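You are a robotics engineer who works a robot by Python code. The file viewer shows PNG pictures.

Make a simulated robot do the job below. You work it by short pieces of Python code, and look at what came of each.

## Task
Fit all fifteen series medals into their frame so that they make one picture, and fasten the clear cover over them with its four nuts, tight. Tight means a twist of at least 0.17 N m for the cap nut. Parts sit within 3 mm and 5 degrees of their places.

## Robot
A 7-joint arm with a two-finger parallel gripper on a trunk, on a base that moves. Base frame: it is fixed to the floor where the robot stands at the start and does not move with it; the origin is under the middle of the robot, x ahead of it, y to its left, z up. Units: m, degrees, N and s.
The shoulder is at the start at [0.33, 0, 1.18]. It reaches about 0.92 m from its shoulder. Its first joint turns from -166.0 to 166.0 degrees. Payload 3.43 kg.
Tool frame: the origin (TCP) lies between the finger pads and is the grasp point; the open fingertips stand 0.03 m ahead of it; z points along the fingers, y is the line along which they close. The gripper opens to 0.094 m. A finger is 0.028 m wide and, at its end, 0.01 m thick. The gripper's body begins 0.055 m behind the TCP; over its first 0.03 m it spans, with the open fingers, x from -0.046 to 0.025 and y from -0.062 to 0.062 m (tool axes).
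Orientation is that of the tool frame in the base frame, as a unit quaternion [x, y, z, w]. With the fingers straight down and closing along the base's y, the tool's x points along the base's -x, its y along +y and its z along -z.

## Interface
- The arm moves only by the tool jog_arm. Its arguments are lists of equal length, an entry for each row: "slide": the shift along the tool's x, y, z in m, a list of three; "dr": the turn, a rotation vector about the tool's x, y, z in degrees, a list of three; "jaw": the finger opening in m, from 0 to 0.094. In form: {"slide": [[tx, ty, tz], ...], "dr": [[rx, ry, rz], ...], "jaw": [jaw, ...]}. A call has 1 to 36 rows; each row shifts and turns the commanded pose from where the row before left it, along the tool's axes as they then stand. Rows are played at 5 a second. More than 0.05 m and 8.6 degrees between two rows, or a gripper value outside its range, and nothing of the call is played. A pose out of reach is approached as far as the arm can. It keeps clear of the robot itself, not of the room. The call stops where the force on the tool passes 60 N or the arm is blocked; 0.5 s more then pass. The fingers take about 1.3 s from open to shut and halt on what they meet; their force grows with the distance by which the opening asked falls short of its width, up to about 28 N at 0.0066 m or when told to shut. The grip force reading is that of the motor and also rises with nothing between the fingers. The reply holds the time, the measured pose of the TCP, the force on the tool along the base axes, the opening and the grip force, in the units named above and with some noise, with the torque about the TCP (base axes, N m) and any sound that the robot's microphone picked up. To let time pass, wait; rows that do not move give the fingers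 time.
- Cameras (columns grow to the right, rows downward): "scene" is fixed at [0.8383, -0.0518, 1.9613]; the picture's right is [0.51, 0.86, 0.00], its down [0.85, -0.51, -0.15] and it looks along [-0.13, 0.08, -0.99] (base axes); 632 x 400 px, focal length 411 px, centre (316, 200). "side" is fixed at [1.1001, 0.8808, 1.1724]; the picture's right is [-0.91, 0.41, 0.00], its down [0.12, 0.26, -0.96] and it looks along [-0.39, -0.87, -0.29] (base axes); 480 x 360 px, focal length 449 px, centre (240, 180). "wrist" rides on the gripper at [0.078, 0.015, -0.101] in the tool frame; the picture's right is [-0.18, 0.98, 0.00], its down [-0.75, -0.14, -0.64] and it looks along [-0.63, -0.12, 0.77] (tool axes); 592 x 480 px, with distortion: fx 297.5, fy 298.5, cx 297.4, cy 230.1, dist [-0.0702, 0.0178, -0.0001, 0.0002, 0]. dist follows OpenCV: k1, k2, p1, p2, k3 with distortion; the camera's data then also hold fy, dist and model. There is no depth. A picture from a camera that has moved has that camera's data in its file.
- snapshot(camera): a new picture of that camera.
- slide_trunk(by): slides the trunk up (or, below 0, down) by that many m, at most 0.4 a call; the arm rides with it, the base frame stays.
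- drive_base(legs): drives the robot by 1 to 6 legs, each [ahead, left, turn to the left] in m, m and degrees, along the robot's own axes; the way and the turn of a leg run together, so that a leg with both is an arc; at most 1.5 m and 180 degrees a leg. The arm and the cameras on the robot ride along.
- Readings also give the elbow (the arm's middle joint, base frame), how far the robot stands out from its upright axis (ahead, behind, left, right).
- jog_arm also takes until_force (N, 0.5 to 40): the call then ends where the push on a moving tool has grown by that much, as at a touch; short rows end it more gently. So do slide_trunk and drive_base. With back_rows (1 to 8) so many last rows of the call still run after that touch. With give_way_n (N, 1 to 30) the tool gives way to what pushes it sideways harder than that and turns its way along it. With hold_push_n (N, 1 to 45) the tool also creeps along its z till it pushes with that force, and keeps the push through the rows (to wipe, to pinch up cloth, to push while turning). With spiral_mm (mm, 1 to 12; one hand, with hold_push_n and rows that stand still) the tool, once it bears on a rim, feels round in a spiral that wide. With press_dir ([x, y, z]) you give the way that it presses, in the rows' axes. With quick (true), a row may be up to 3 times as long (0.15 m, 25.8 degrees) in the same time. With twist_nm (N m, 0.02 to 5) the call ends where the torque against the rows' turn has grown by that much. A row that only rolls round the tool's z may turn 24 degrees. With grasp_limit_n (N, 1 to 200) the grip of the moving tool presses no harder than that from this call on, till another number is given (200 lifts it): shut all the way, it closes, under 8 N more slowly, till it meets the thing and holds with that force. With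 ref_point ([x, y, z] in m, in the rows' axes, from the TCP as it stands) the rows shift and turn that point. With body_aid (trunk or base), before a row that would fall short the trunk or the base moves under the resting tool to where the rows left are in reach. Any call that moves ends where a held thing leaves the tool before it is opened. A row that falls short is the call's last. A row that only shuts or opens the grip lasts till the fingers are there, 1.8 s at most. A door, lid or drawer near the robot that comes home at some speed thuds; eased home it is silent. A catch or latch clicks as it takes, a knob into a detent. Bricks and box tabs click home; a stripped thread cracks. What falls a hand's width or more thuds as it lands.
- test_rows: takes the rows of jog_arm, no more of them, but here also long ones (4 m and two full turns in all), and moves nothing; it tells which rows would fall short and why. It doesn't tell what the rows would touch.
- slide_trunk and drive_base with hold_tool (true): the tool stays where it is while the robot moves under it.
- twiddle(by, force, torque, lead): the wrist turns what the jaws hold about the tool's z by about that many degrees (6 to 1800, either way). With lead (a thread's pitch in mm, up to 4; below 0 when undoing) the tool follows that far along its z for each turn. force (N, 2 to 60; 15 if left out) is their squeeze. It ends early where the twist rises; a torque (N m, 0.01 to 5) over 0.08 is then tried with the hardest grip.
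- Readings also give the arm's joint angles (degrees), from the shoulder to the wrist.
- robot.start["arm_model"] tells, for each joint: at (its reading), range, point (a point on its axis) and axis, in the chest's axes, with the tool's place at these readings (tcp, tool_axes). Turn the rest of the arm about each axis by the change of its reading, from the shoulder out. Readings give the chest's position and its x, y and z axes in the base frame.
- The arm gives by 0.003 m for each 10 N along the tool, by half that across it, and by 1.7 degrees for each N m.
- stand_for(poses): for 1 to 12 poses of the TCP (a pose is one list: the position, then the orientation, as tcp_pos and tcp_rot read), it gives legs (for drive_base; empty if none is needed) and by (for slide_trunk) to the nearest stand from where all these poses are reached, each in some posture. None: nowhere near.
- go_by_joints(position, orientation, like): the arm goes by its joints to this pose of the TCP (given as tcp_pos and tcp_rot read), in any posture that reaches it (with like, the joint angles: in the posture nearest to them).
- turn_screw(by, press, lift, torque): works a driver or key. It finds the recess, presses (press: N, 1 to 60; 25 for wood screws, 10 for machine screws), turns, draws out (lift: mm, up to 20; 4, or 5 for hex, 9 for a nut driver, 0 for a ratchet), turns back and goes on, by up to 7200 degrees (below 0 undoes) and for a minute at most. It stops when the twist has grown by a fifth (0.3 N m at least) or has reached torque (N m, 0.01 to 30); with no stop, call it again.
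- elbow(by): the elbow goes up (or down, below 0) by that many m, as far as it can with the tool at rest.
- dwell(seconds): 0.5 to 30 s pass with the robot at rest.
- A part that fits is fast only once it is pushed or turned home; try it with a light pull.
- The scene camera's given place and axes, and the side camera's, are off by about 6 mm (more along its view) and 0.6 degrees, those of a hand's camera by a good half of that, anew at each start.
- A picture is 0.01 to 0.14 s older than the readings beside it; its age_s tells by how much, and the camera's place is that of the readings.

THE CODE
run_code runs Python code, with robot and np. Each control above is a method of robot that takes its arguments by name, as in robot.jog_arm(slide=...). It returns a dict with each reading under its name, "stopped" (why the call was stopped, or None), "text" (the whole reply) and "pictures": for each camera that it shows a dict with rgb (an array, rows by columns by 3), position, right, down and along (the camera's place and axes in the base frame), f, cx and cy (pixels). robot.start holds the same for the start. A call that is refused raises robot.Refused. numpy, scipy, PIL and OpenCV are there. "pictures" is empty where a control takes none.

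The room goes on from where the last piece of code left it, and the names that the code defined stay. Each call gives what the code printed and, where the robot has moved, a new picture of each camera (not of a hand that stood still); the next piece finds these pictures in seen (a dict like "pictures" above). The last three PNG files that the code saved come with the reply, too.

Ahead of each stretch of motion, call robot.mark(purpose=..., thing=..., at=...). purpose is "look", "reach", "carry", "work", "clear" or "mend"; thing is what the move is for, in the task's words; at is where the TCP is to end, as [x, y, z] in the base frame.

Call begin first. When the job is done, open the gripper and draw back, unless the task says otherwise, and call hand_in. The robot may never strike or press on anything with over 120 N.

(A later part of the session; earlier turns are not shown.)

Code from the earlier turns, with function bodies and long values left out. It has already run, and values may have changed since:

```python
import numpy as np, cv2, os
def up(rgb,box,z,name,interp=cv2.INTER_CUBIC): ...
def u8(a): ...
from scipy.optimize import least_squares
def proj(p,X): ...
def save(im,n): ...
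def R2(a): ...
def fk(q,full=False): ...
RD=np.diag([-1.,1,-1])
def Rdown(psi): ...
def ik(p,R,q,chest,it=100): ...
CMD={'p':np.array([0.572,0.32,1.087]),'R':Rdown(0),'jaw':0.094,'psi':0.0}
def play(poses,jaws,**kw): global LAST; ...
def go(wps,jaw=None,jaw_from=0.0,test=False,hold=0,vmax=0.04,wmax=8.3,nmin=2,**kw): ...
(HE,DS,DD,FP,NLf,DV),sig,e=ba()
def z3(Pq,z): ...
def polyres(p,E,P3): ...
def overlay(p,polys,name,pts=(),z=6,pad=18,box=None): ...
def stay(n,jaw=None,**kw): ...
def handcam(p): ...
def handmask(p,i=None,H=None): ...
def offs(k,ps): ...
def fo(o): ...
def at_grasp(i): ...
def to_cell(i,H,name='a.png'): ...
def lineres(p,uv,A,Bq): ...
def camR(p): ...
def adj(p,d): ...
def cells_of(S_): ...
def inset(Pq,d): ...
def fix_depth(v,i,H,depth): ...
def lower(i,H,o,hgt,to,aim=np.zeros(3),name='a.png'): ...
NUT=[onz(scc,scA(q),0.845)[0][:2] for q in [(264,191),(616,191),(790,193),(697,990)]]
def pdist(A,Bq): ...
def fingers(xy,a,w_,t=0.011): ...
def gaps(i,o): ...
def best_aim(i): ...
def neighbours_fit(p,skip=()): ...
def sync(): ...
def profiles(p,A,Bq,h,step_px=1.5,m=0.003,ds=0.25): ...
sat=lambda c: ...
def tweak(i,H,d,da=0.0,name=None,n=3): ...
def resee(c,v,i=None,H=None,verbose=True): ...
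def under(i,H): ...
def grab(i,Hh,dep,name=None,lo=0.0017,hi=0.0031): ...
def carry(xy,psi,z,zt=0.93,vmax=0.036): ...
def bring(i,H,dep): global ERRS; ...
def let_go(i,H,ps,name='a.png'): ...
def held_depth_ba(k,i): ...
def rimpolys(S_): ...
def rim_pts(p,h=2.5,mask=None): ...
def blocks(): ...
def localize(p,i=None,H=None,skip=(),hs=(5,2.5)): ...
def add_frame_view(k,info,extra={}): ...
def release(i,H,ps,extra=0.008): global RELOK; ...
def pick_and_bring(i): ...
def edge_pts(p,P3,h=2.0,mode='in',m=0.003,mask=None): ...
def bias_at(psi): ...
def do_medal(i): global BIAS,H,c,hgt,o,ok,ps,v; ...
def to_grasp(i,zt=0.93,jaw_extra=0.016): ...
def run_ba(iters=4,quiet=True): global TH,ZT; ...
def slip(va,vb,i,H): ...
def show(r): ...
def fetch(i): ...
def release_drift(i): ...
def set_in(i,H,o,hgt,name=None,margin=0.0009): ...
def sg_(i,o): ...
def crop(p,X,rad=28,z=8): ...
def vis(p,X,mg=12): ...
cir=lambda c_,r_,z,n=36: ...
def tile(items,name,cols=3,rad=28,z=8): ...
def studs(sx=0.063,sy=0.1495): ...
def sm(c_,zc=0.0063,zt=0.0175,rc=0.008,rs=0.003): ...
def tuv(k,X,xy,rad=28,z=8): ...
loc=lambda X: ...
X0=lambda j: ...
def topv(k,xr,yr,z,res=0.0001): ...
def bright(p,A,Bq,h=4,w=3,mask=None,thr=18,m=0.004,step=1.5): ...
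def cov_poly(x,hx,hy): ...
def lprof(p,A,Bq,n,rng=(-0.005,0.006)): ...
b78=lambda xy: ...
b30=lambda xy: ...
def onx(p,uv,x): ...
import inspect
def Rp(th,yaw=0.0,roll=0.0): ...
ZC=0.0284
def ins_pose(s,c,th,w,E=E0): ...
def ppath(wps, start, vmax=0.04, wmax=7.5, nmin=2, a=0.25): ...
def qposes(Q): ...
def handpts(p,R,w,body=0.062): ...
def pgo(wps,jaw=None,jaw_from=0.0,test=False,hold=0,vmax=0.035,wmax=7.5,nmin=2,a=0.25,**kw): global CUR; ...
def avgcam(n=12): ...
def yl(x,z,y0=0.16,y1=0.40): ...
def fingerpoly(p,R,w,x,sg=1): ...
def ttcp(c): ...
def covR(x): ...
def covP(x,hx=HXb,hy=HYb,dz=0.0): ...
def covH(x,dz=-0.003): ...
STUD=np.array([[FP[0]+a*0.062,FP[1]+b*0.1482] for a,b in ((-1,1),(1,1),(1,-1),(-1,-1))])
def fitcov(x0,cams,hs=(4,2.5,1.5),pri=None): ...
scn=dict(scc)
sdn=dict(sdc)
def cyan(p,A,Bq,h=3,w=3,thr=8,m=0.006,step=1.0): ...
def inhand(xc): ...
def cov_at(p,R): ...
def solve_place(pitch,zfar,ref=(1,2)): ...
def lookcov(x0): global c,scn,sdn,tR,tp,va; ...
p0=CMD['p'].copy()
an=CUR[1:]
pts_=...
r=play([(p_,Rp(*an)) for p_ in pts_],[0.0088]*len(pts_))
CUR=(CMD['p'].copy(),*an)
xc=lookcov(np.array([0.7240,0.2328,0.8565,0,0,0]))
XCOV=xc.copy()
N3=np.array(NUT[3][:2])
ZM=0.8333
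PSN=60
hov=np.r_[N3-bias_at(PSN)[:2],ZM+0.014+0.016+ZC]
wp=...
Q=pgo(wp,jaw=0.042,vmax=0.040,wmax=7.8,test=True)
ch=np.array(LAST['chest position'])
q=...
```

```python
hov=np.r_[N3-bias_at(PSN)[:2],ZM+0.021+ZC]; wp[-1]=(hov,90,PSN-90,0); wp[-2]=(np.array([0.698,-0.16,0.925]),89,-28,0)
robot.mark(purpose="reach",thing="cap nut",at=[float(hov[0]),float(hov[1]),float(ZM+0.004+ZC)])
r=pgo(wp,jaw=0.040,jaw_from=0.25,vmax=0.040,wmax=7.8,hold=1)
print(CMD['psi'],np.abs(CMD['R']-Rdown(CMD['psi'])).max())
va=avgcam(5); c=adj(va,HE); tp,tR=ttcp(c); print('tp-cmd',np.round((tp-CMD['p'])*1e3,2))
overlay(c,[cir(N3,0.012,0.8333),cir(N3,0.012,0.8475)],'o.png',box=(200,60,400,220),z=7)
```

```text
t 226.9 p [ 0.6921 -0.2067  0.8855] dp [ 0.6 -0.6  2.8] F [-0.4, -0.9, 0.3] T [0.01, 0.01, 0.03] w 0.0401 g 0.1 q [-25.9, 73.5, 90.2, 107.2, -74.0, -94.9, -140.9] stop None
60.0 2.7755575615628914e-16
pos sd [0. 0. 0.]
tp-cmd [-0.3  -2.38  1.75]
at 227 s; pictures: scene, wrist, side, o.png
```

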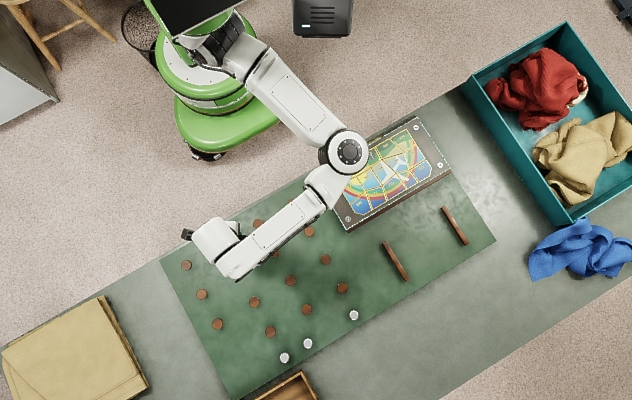

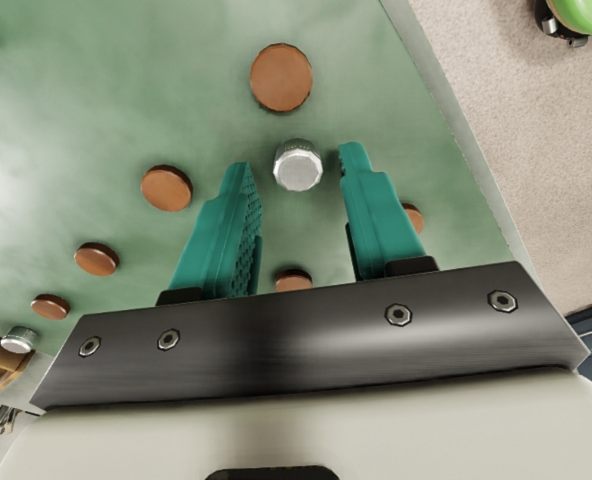

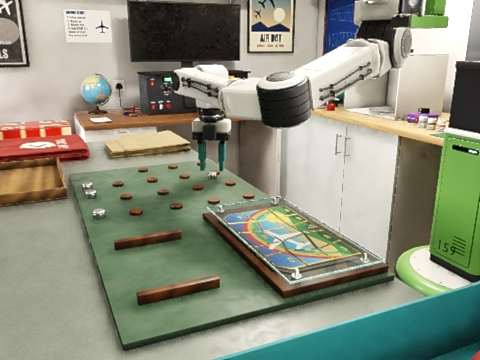

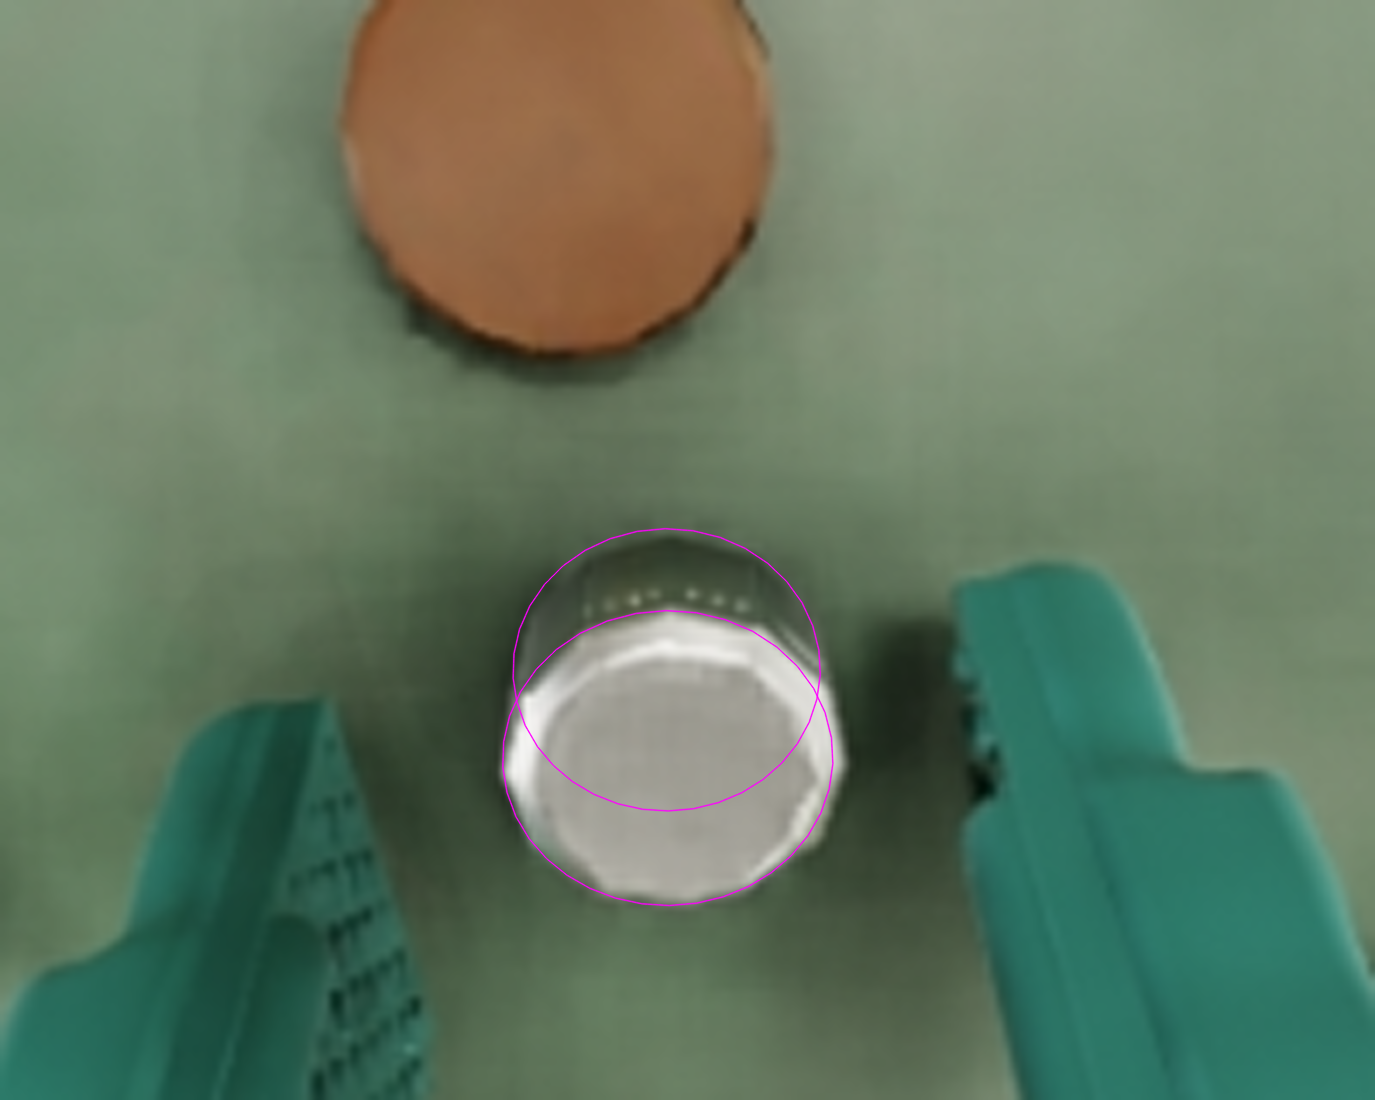

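```python
hc=handcam(va)
im,(x0_,y0_)=crop(c,np.r_[N3,0.843],rad=34,z=18); im=np.ascontiguousarray(u8(255*(im/255.)**0.7))
for a in range(0,68,5):
    cv2.putText(im,str(x0_+a),(int((a+0.5)*18)-12,12),0,0.4,(255,0,0),1); cv2.line(im,(int((a+0.5)*18),14),(int((a+0.5)*18),24),(255,0,0),1)
    cv2.putText(im,str(y0_+a),(0,int((a+0.5)*18)+4),0,0.4,(255,0,0),1); cv2.line(im,(26,int((a+0.5)*18)),(36,int((a+0.5)*18)),(255,0,0),1)
save(im,'n.png'); print(x0_,y0_, hc['position'], tp)
```

```text
262 132 [-0.0698506   0.01267207  0.09573635] [ 0.69119566 -0.20843685  0.8844456 ]
at 227 s; pictures: n.png
```

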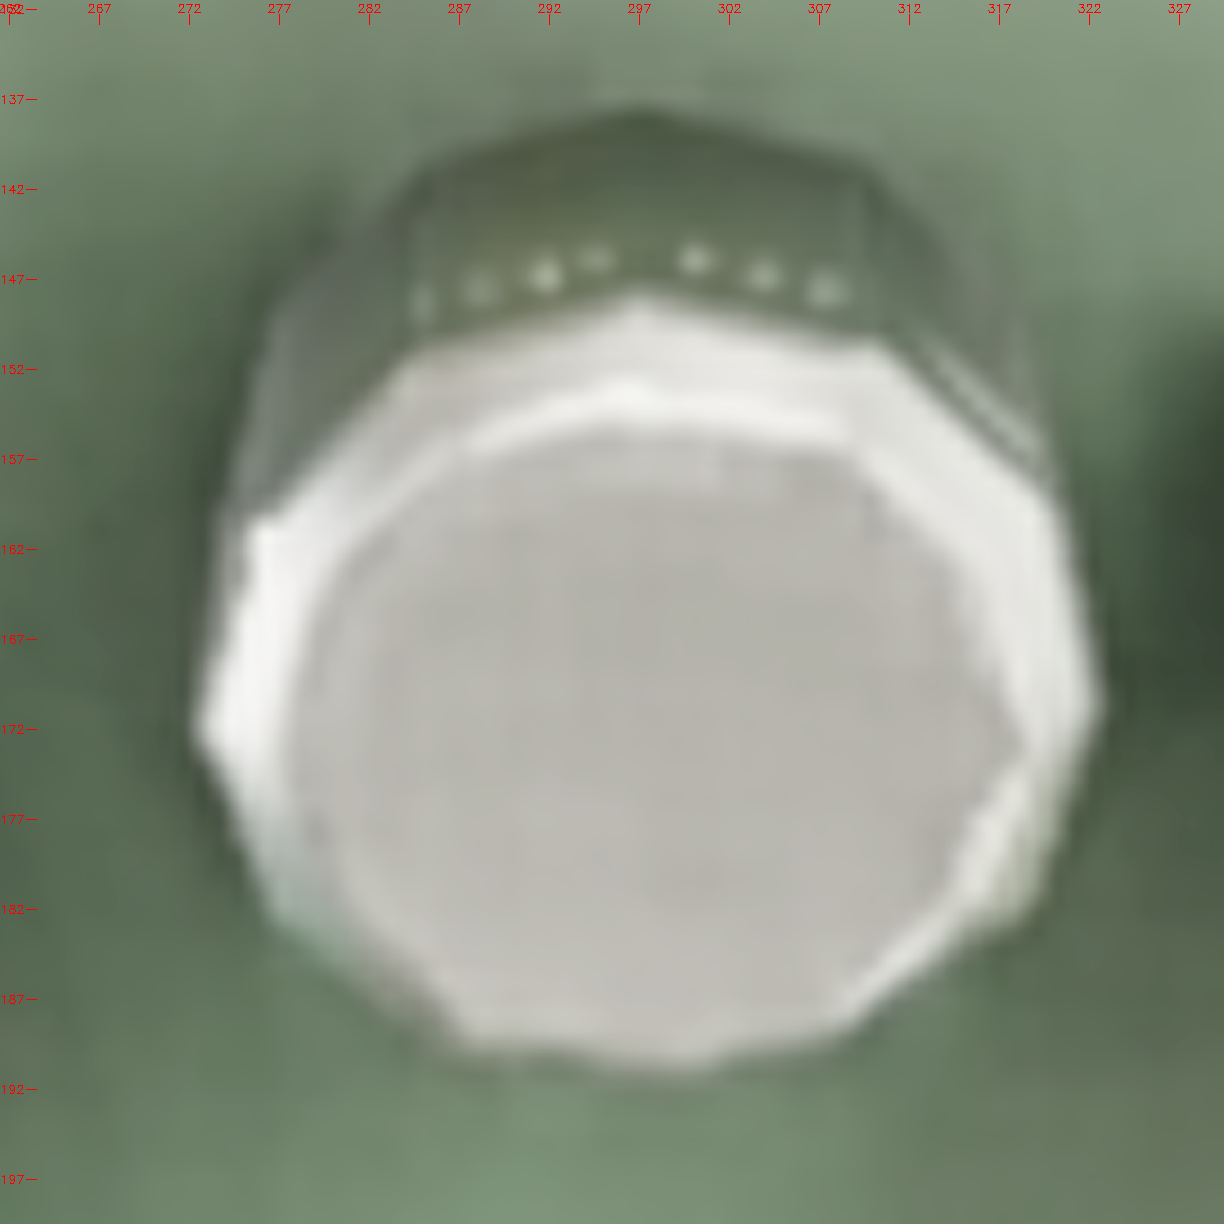

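```python
P_=lambda X,Y:np.array([262+X/18-0.5,132+Y/18-0.5])
# vertex index k: 0 = towards the camera (picture top), + = picture right
sh={0:(642,292),1:(885,342),2:(1055,500),3:(1103,708),4:(1035,910),-1:(412,355),-2:(250,525),-3:(195,728),-4:(275,918)}
bo={0:(640,107),1:(868,160),-1:(425,165)}
to={6:(680,1070),5:(845,1028),7:(480,1047)}
def nring(cx_,cy_,a,r,z,ks=range(12)): 
    an=np.pi+a+np.array(list(ks))*np.pi/6*(-1); return np.c_[cx_+r*np.cos(an),cy_+r*np.sin(an),np.full(len(an),z)]
hz0=ZM-tp[2]
def f(x):
    cx_,cy_,a,r,h1,r2,h2=x
    return np.r_[(proj(hc,nring(cx_,cy_,a,r,hz0+h1,sh))-[P_(*u) for u in sh.values()]).ravel(),(proj(hc,nring(cx_,cy_,a,r,hz0,bo))-[P_(*u) for u in bo.values()]).ravel(),
                 (proj(hc,nring(cx_,cy_,a,r2,hz0+h2,to))-[P_(*u) for u in to.values()]).ravel()]
s_=least_squares(f,[0,0,0,0.012,0.013,0.010,0.016],x_scale=1e-3); print(np.round(s_.x*1e3,2),np.degrees(s_.x[2]),np.round(s_.fun,1))
NX=s_.x; print('world',tp[:2]+R2(np.radians(60))@NX[:2])
hc['avg']=va['avg']
overlay(hc,[nring(*NX[:3],NX[3],hz0),nring(*NX[:3],NX[3],hz0+NX[4]),nring(*NX[:3],NX[5],hz0+NX[6])],'o.png',z=14,pad=8)
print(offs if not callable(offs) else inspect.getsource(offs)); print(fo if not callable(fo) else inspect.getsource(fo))
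```

```text
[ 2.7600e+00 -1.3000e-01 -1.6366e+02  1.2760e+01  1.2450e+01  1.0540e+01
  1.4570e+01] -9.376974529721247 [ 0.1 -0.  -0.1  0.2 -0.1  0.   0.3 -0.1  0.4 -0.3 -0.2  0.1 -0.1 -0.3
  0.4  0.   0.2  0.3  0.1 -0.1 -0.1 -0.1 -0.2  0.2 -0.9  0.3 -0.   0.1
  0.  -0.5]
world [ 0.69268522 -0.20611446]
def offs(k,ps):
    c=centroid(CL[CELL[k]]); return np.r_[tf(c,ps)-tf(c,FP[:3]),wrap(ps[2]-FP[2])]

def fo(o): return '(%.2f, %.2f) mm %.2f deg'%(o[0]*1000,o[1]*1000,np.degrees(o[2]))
at 227 s; pictures: o.png
```

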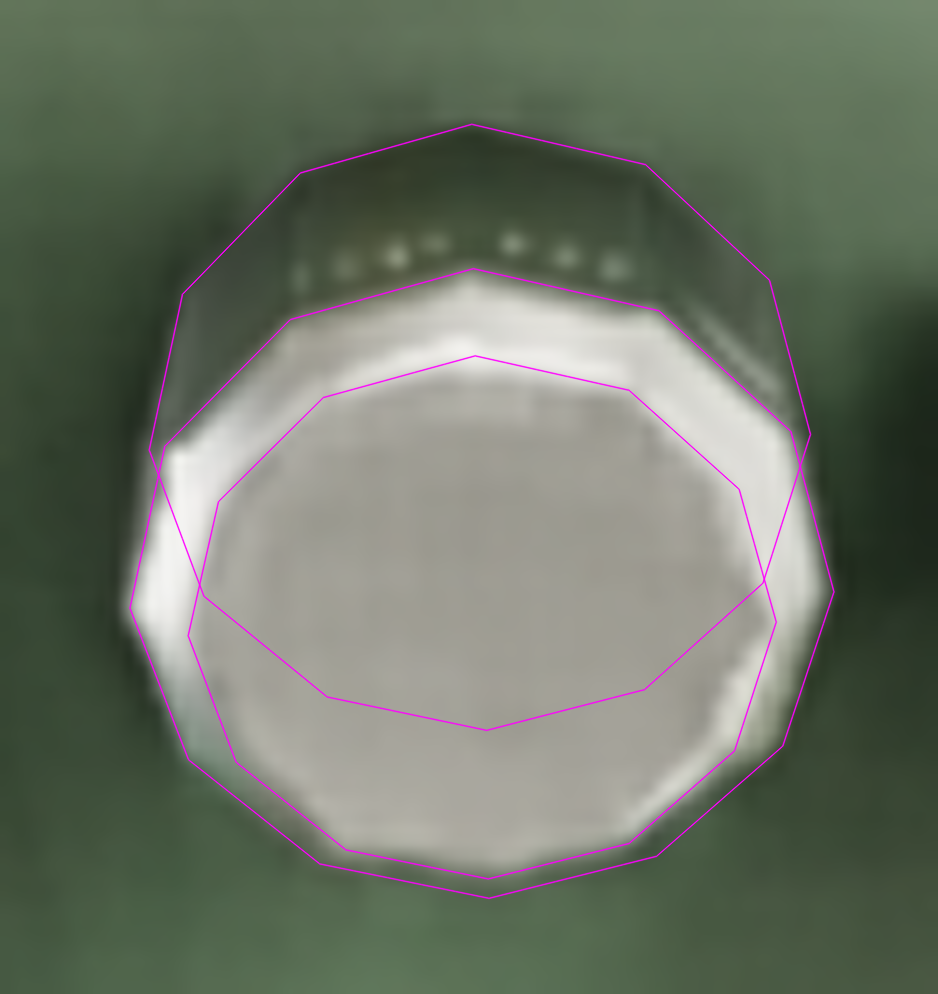

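```python
print(np.round((bias_at(0)-bias_at(180))/2*1e3,2), np.round((bias_at(0)+bias_at(180))/2*1e3,2))
AXH=-(bias_at(0)-bias_at(180))[:2]/2; B0=(bias_at(0)+bias_at(180))[:2]/2
d=R2(np.radians(CMD['psi']))@(NX[:2]-AXH); print(d)
pg=np.r_[CMD['p'][:2]+d,ZM+0.004+ZC-0.0019]
r=go([(pg,65.6)],vmax=0.008,nmin=3)
r=stay(1,jaw=0.0)
va=avgcam(5); c=adj(va,HE); tp,tR=ttcp(c); print('tp-cmd',np.round((tp-CMD['p'])*1e3,2),tp)
hc=handcam(va); hz0=ZM-tp[2]; NR,NH1,NR2,NH2=NX[3:]
def nutpolys(cx_,cy_,a,z): return [nring(cx_,cy_,a,NR,z),nring(cx_,cy_,a,NR,z+NH1),nring(cx_,cy_,a,NR2,z+NH2)]
overlay(hc,nutpolys(*AXH,np.radians(-15),hz0),'o.png',z=12,pad=18)
```

```text
[-1.12  0.15  0.  ] [ 1.53 -0.35  0.  ]
[0.0007937  0.00142669]
t 228.0 p [ 0.6934 -0.2056  0.867 ] dp [ 1.1 -1.   3.2] F [-0.4, -0.4, -0.5] T [0.0, 0.02, 0.0] w 0.0401 g 0.0 q [-26.4, 71.4, 91.3, 106.5, -71.7, -94.3, -145.2] stop None
t 228.9 p [ 0.6918 -0.2048  0.8666] dp [-0.5 -0.2  2.8] F [-0.11, 0.01, -0.12] T [0.0, 0.0, 0.01] w 0.0236 g 28.1 q [-26.4, 71.4, 91.2, 106.5, -71.8, -94.3, -145.2] stop None
pos sd [0. 0. 0.]
tp-cmd [ 1.78 -1.61  2.43] [ 0.69407359 -0.20623996  0.86623406]
at 229 s; pictures: scene, wrist, side, o.png
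```

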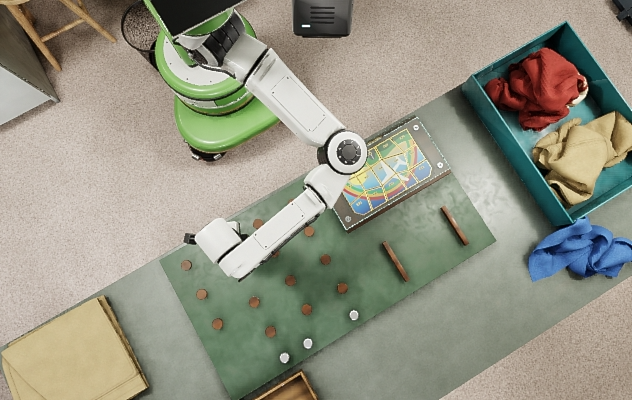

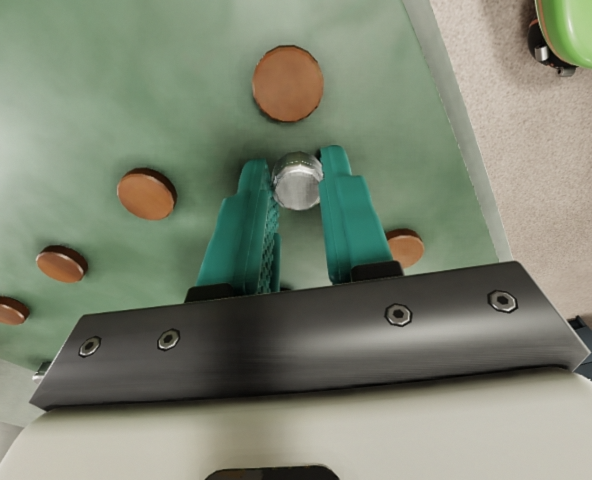

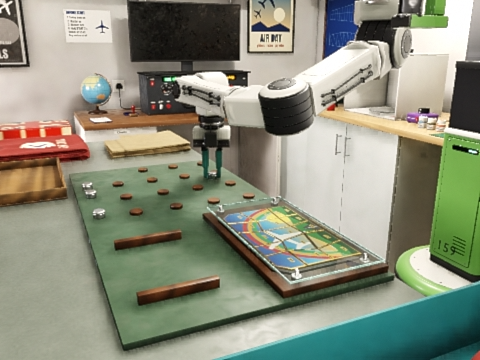

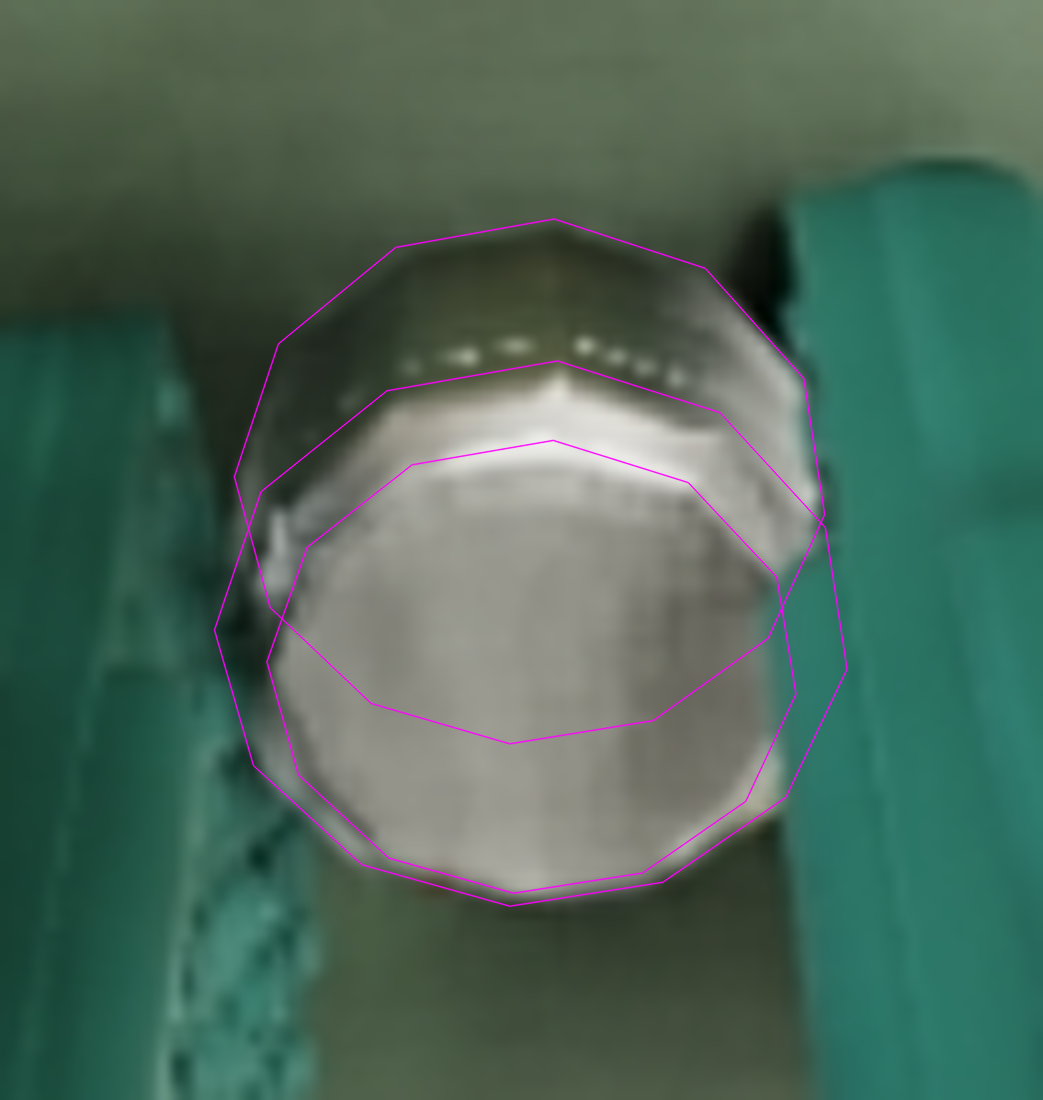

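```python
NH=AXH+[0.0003,0.0001]; NZ=hz0; ZS=0.8645; EZ=0.002
def studcmd(k,psi,gap): return np.r_[STUD[k]-R2(np.radians(psi))@NH-bias_at(psi)[:2],ZS+gap-NZ-EZ]
pe=studcmd(3,65.6,0.005); p0=CMD['p'].copy()
wp=[(p0+[0,0.002,0.022],65.6),(np.r_[p0[:2]*0.65+pe[:2]*0.35,0.918],65.6),(np.r_[p0[:2]*0.06+pe[:2]*0.94,0.914],65.6),(pe,65.6)]
robot.mark(purpose="carry",thing="cap nut",at=[float(v) for v in pe-[0,0,0.008]])
r=go(wp,vmax=0.04,hold=1)
va=avgcam(5); c0=adj(va,HE); tp0,_=ttcp(c0); print('tp-cmd',np.round((tp0-CMD['p'])*1e3,2),tp0)
up(u8(va['avg']),(0,0,592,300),2.3,'w.png')
```

```text
t 231.3 p [0.6603 0.0842 0.9011] dp [-0.5 -0.5  0.7] F [0.3, -0.3, 0.6] T [0.0, -0.03, 0.0] w 0.0236 g 27.8 q [-76.0, 77.4, 94.0, 122.3, -77.2, -93.5, -112.0] stop None
pos sd [0. 0. 0.]
tp-cmd [ 0.64 -2.47  1.56] [0.66144181 0.08224278 0.90199508]
at 231 s; pictures: scene, wrist, side, w.png
```

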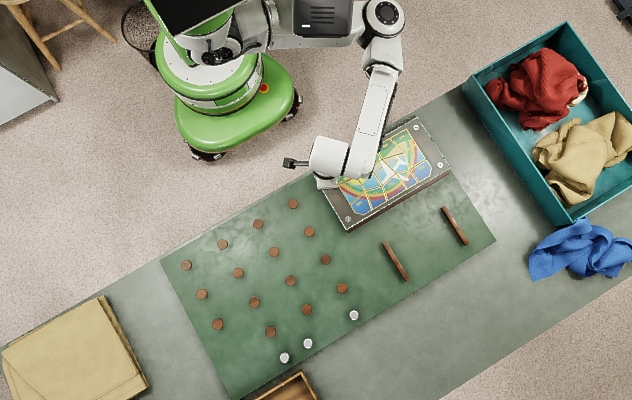

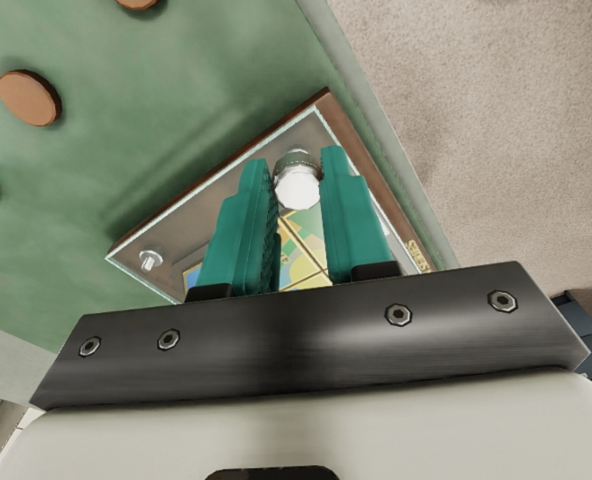

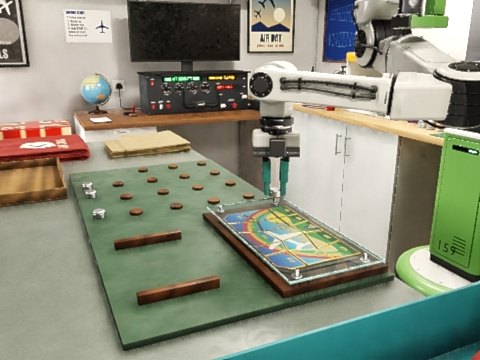

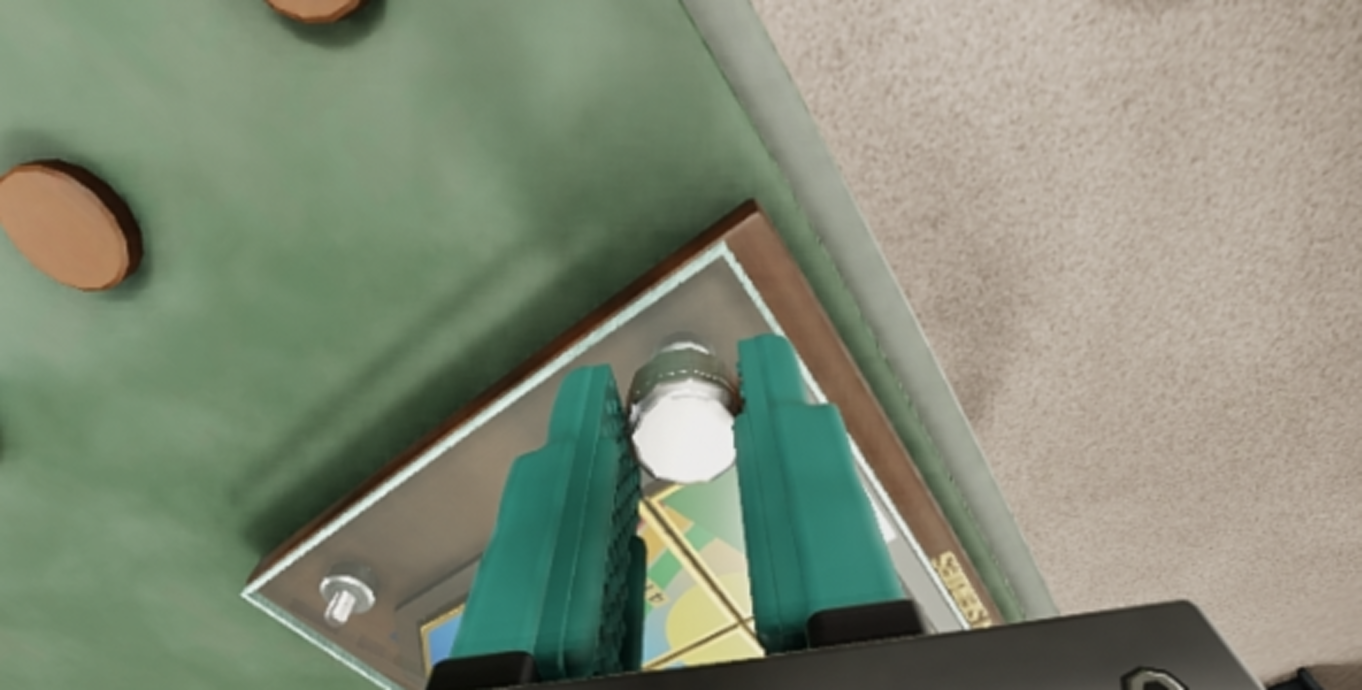

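```python
XC=XCOV.copy(); XC[3]=XC[4]=0; XC[2]=0.8570; XC[5]=np.radians(0.05)
def loc_cov(va,w=0.0236,XC_=None,hs=(5,2.5,1.5),sp=0.0012,sr=0.0015):
    XC_=XC if XC_ is None else XC_
    va['r']={'gripper_width':w}; m=handmask(va); base=adj(va,HE); d=np.zeros(6); P3=covP(XC_)
    for h in hs:
        c=adj(base,d); E={j:bright(c,P3[j],P3[(j+1)%4],h,3,mask=m) for j in range(4)}
        def f(x):
            L_=polyres(adj(base,x),E,P3)/0.5; return np.r_[np.sign(L_)*np.sqrt(np.log1p(L_**2))*0.4,x[:3]/sp,x[3:]/sr]
        d=least_squares(f,d,x_scale=1e-3).x
    c=adj(base,d); print([(len(u),round(float(np.median(lineres(c,u,P3[j],P3[(j+1)%4]))),2)) if len(u) else None for j,u in E.items()],np.round(d*1e3,2))
    return c,E
def studpolys(k): return [cir(STUD[k],0.008,0.8538),cir(STUD[k],0.008,0.8463),cir(STUD[k],0.003,0.857),cir(STUD[k],0.003,0.8635),cir(STUD[k],0.002,ZS)]
c,E=loc_cov(va); tp,tR=ttcp(c); print(np.round((tp-CMD['p'])*1e3,2))
nw=tp+tR@RD.T@np.r_[NH,NZ]; print('nut-stud',np.round((nw-np.r_[STUD[3],ZS])*1e3,2))
hc=handcam(va)
BD=z3(np.array([[0.630,0.063],[0.819,0.063],[0.819,0.403],[0.630,0.403]]),0.8463)
overlay(c,[covP(XC),covP(XC,0.0849,0.1678,-0.003)]+studpolys(3)[:2]+studpolys(2),'o.png',pts=list(E.values()),box=(90,70,400,300),z=4.5)
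tile([(c,np.r_[STUD[3],0.856],studpolys(3)[:2],''),(c,np.r_[STUD[2],0.856],studpolys(2),''),(c,np.r_[STUD[3],0.856],[],''),(c,np.r_[STUD[2],0.856],[],'')],'t.png',cols=2,rad=30,z=9)
overlay(hc,nutpolys(*NH,np.radians(-15),NZ),'o2.png',z=12,pad=18)
```

```text
[None, (42, -0.04), (151, -0.0), (26, -0.06)] [ 0.75 -0.31  1.58  0.26  0.73 -0.24]
[ 0.38 -1.38  0.14]
nut-stud [-0.58 -0.06  3.14]
at 231 s; pictures: o.png, t.png, o2.png
```

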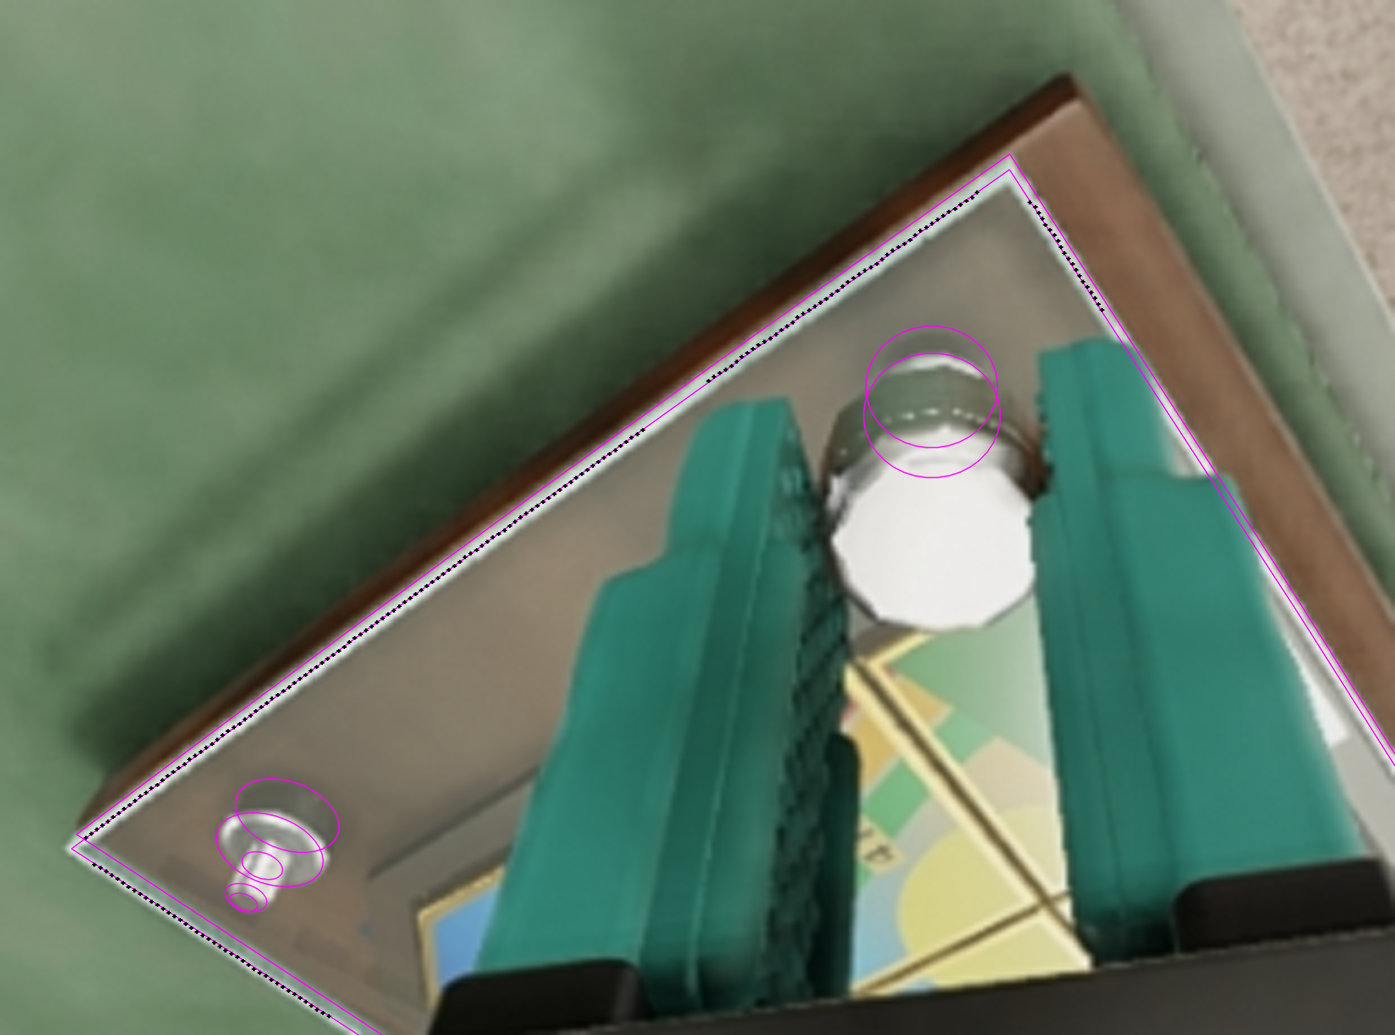

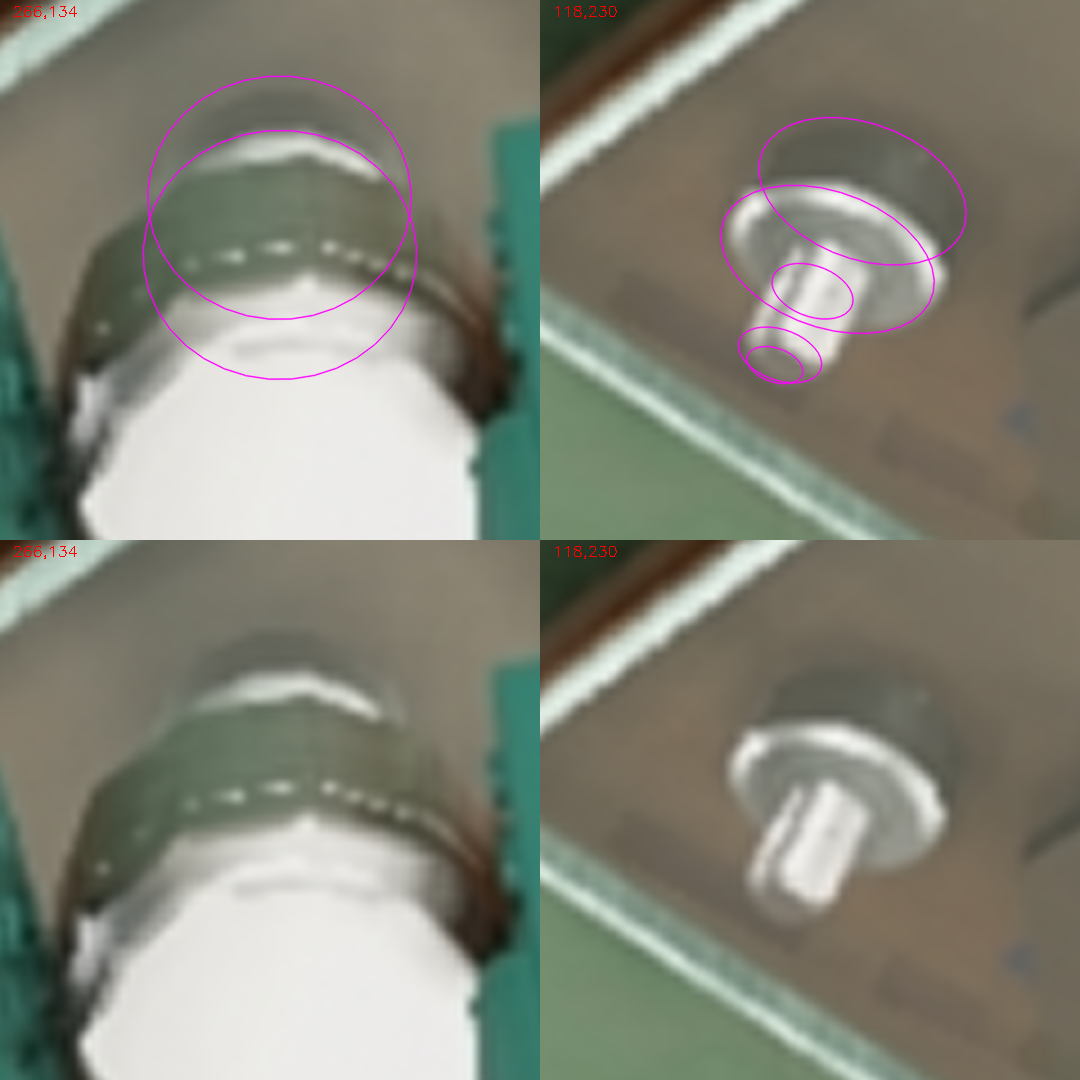

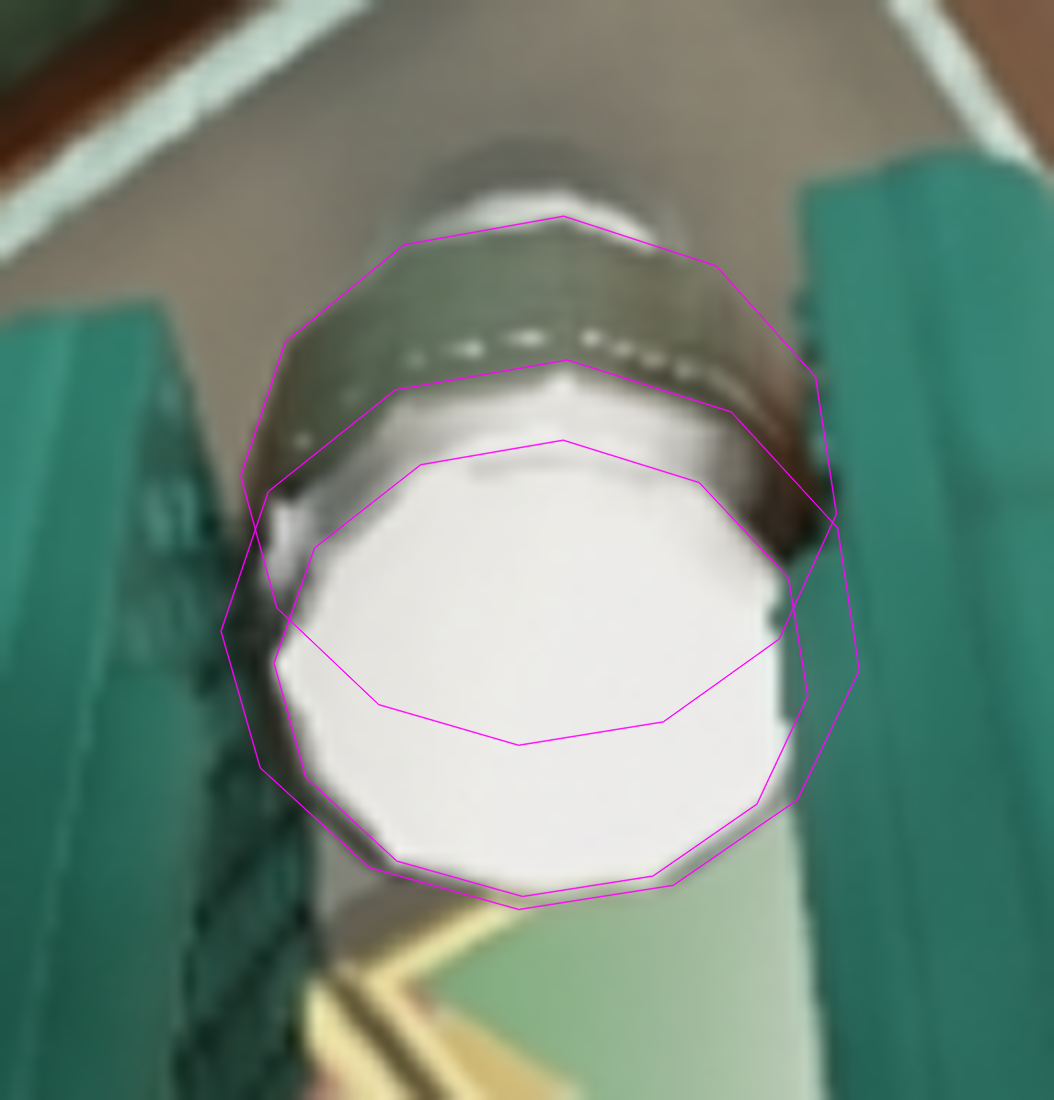

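```python
p1=CMD['p']+[0.0005,0.0001,0]; R1=CMD['R'].copy()
poses=[(p1-[0,0,dz],R1) for dz in (0.0012,0.0027,0.0042,0.0057,0.007,0.0083,0.0096,0.0109,0.0122)]
r=play(poses,[0.0]*len(poses),until_force=3); print(r['text'])
va=avgcam(4); c,E=loc_cov(va); tp,tR=ttcp(c); print(np.round((tp-p1)*1e3,2), np.round((ttcp(adj(va,HE))[0]-p1)*1e3,2))
nw=tp+tR@RD.T@np.r_[NH,NZ]; print('nut-stud',np.round((nw-np.r_[STUD[3],ZS])*1e3,2))
overlay(handcam(va),nutpolys(*NH,np.radians(-15),NZ),'o2.png',z=12,pad=18)
```

```text
t 233.1 p [0.6618 0.0845 0.8946] dp [ 0.5 -0.3  6.4] F [-1.0, 0.8, 1.5] T [0.02, 0.06, -0.02] w 0.0236 g 28.2 q [-76.0, 76.8, 94.7, 121.8, -76.3, -93.1, -111.5] stop stopped in row 7: the force on the tool changed by as much as was asked; the commanded pose now lies on the row's line, as far along as the tool got
["stopped in row 7: the force on the tool changed by as much as was asked; the commanded pose now lies on the row's line, as far along as the tool got"]
t: 233.1
tcp_pos: [0.6618, 0.0845, 0.8946]
tcp_rot: [-0.542, 0.841, 0.001, 0.0]
force: [-1.0, 0.8, 1.5]
wrist_torque: [0.02, 0.06, -0.02]
gripper_width: 0.0236
grasp_force: 28.2
joint angles: [-76.0, 76.8, 94.7, 121.8, -76.3, -93.1, -111.5]
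elbow: [0.4528, 0.3403, 1.0932]
joints allow a turn about the tool's z of: [70.0, -70.0]
trunk travel left (down, up): [-0.375, 0.235]
robot x, y, heading: [-0.0021, -0.0002, -0.0]
stands out: [0.756, 0.45, 0.42, 0.29]
chest position: [0.33, 0.001, 1.1794]
chest axes: [[1.0, 0.0, -0.0001], [0.0, 1.0, -0.0001], [0.0001, 0.0001, 1.0]]
stopped in row 7: the force on the tool changed by as much as was asked; the commanded pose now lies on the row's line, as far along as the tool got
pos sd [0. 0. 0.]
[None, (38, -0.03), (149, -0.0), (25, 0.01)] [2.06 0.06 1.25 0.22 0.66 0.38]
[ 1.01 -0.41 -7.03] [ 2.29 -2.32 -6.11]
nut-stud [ 0.49  1.07 -4.03]
at 233 s; pictures: scene, wrist, side, o2.png
```

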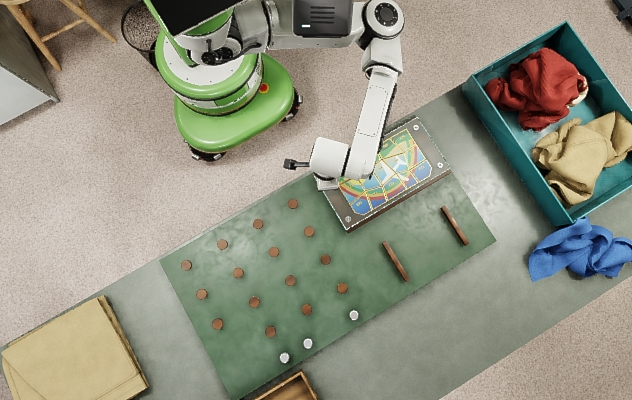

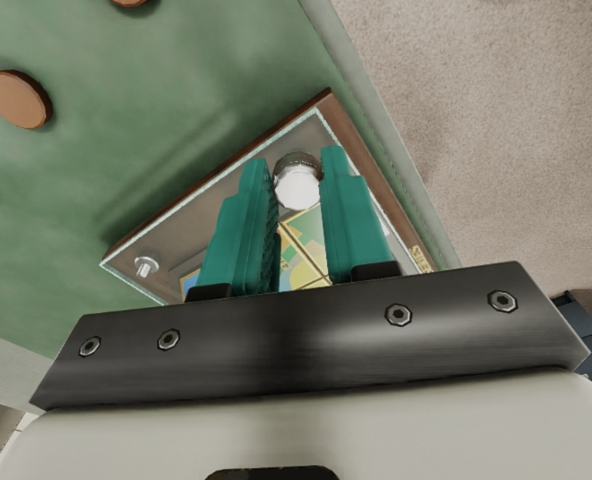

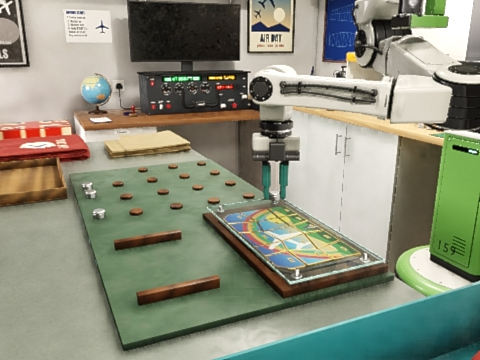

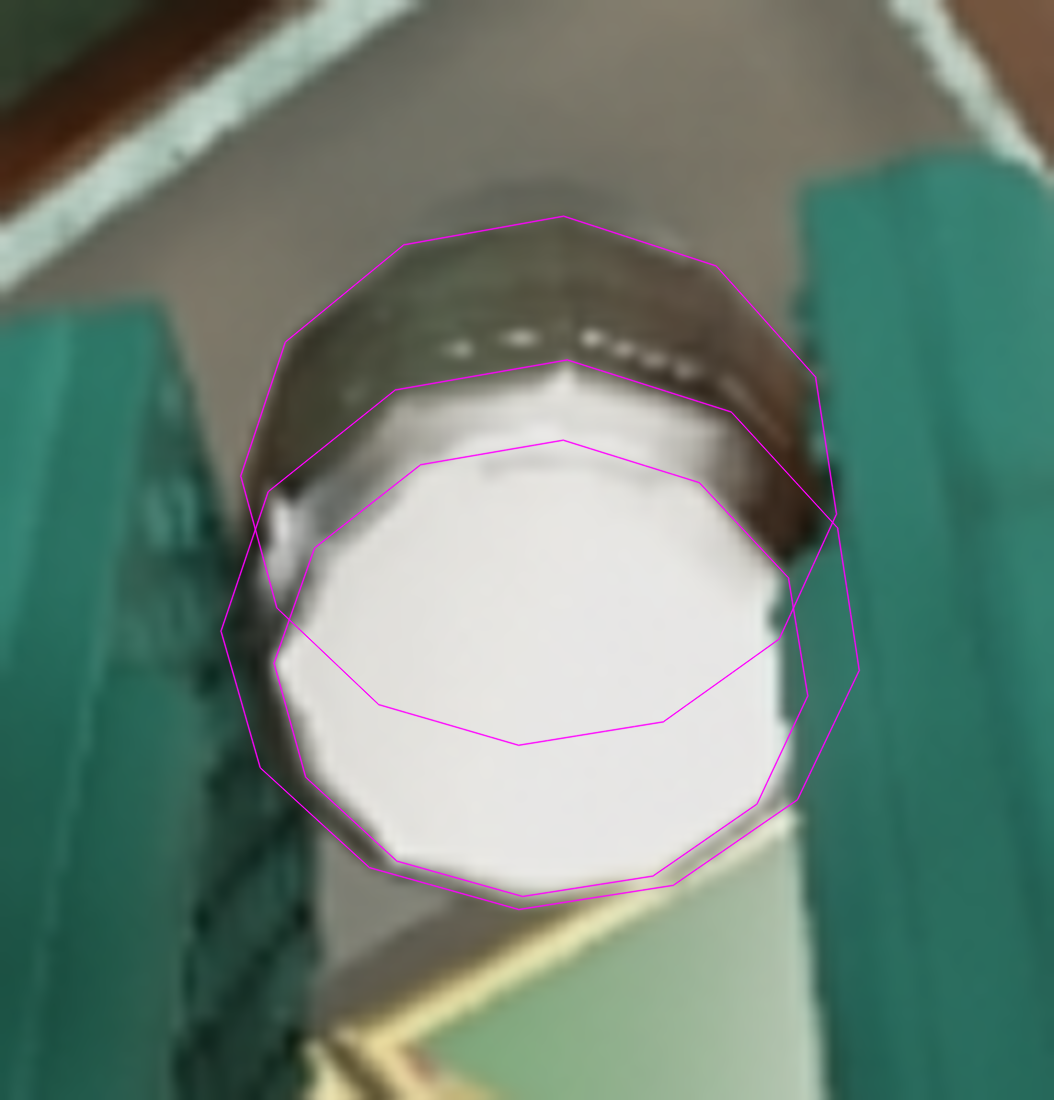

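```python
CMD['R']=R1.copy()
for tot in (72,120,192,264):
    n=tot//24; print(tot,robot.test_rows(slide=[[0,0,0]]*n,dr=[[0,0,24]]*n,jaw=[0.0]*n)['text'])
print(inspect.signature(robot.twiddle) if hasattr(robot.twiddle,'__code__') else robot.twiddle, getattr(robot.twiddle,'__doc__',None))
```

```text
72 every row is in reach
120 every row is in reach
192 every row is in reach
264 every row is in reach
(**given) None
at 233 s; pictures: scene, wrist, side
```

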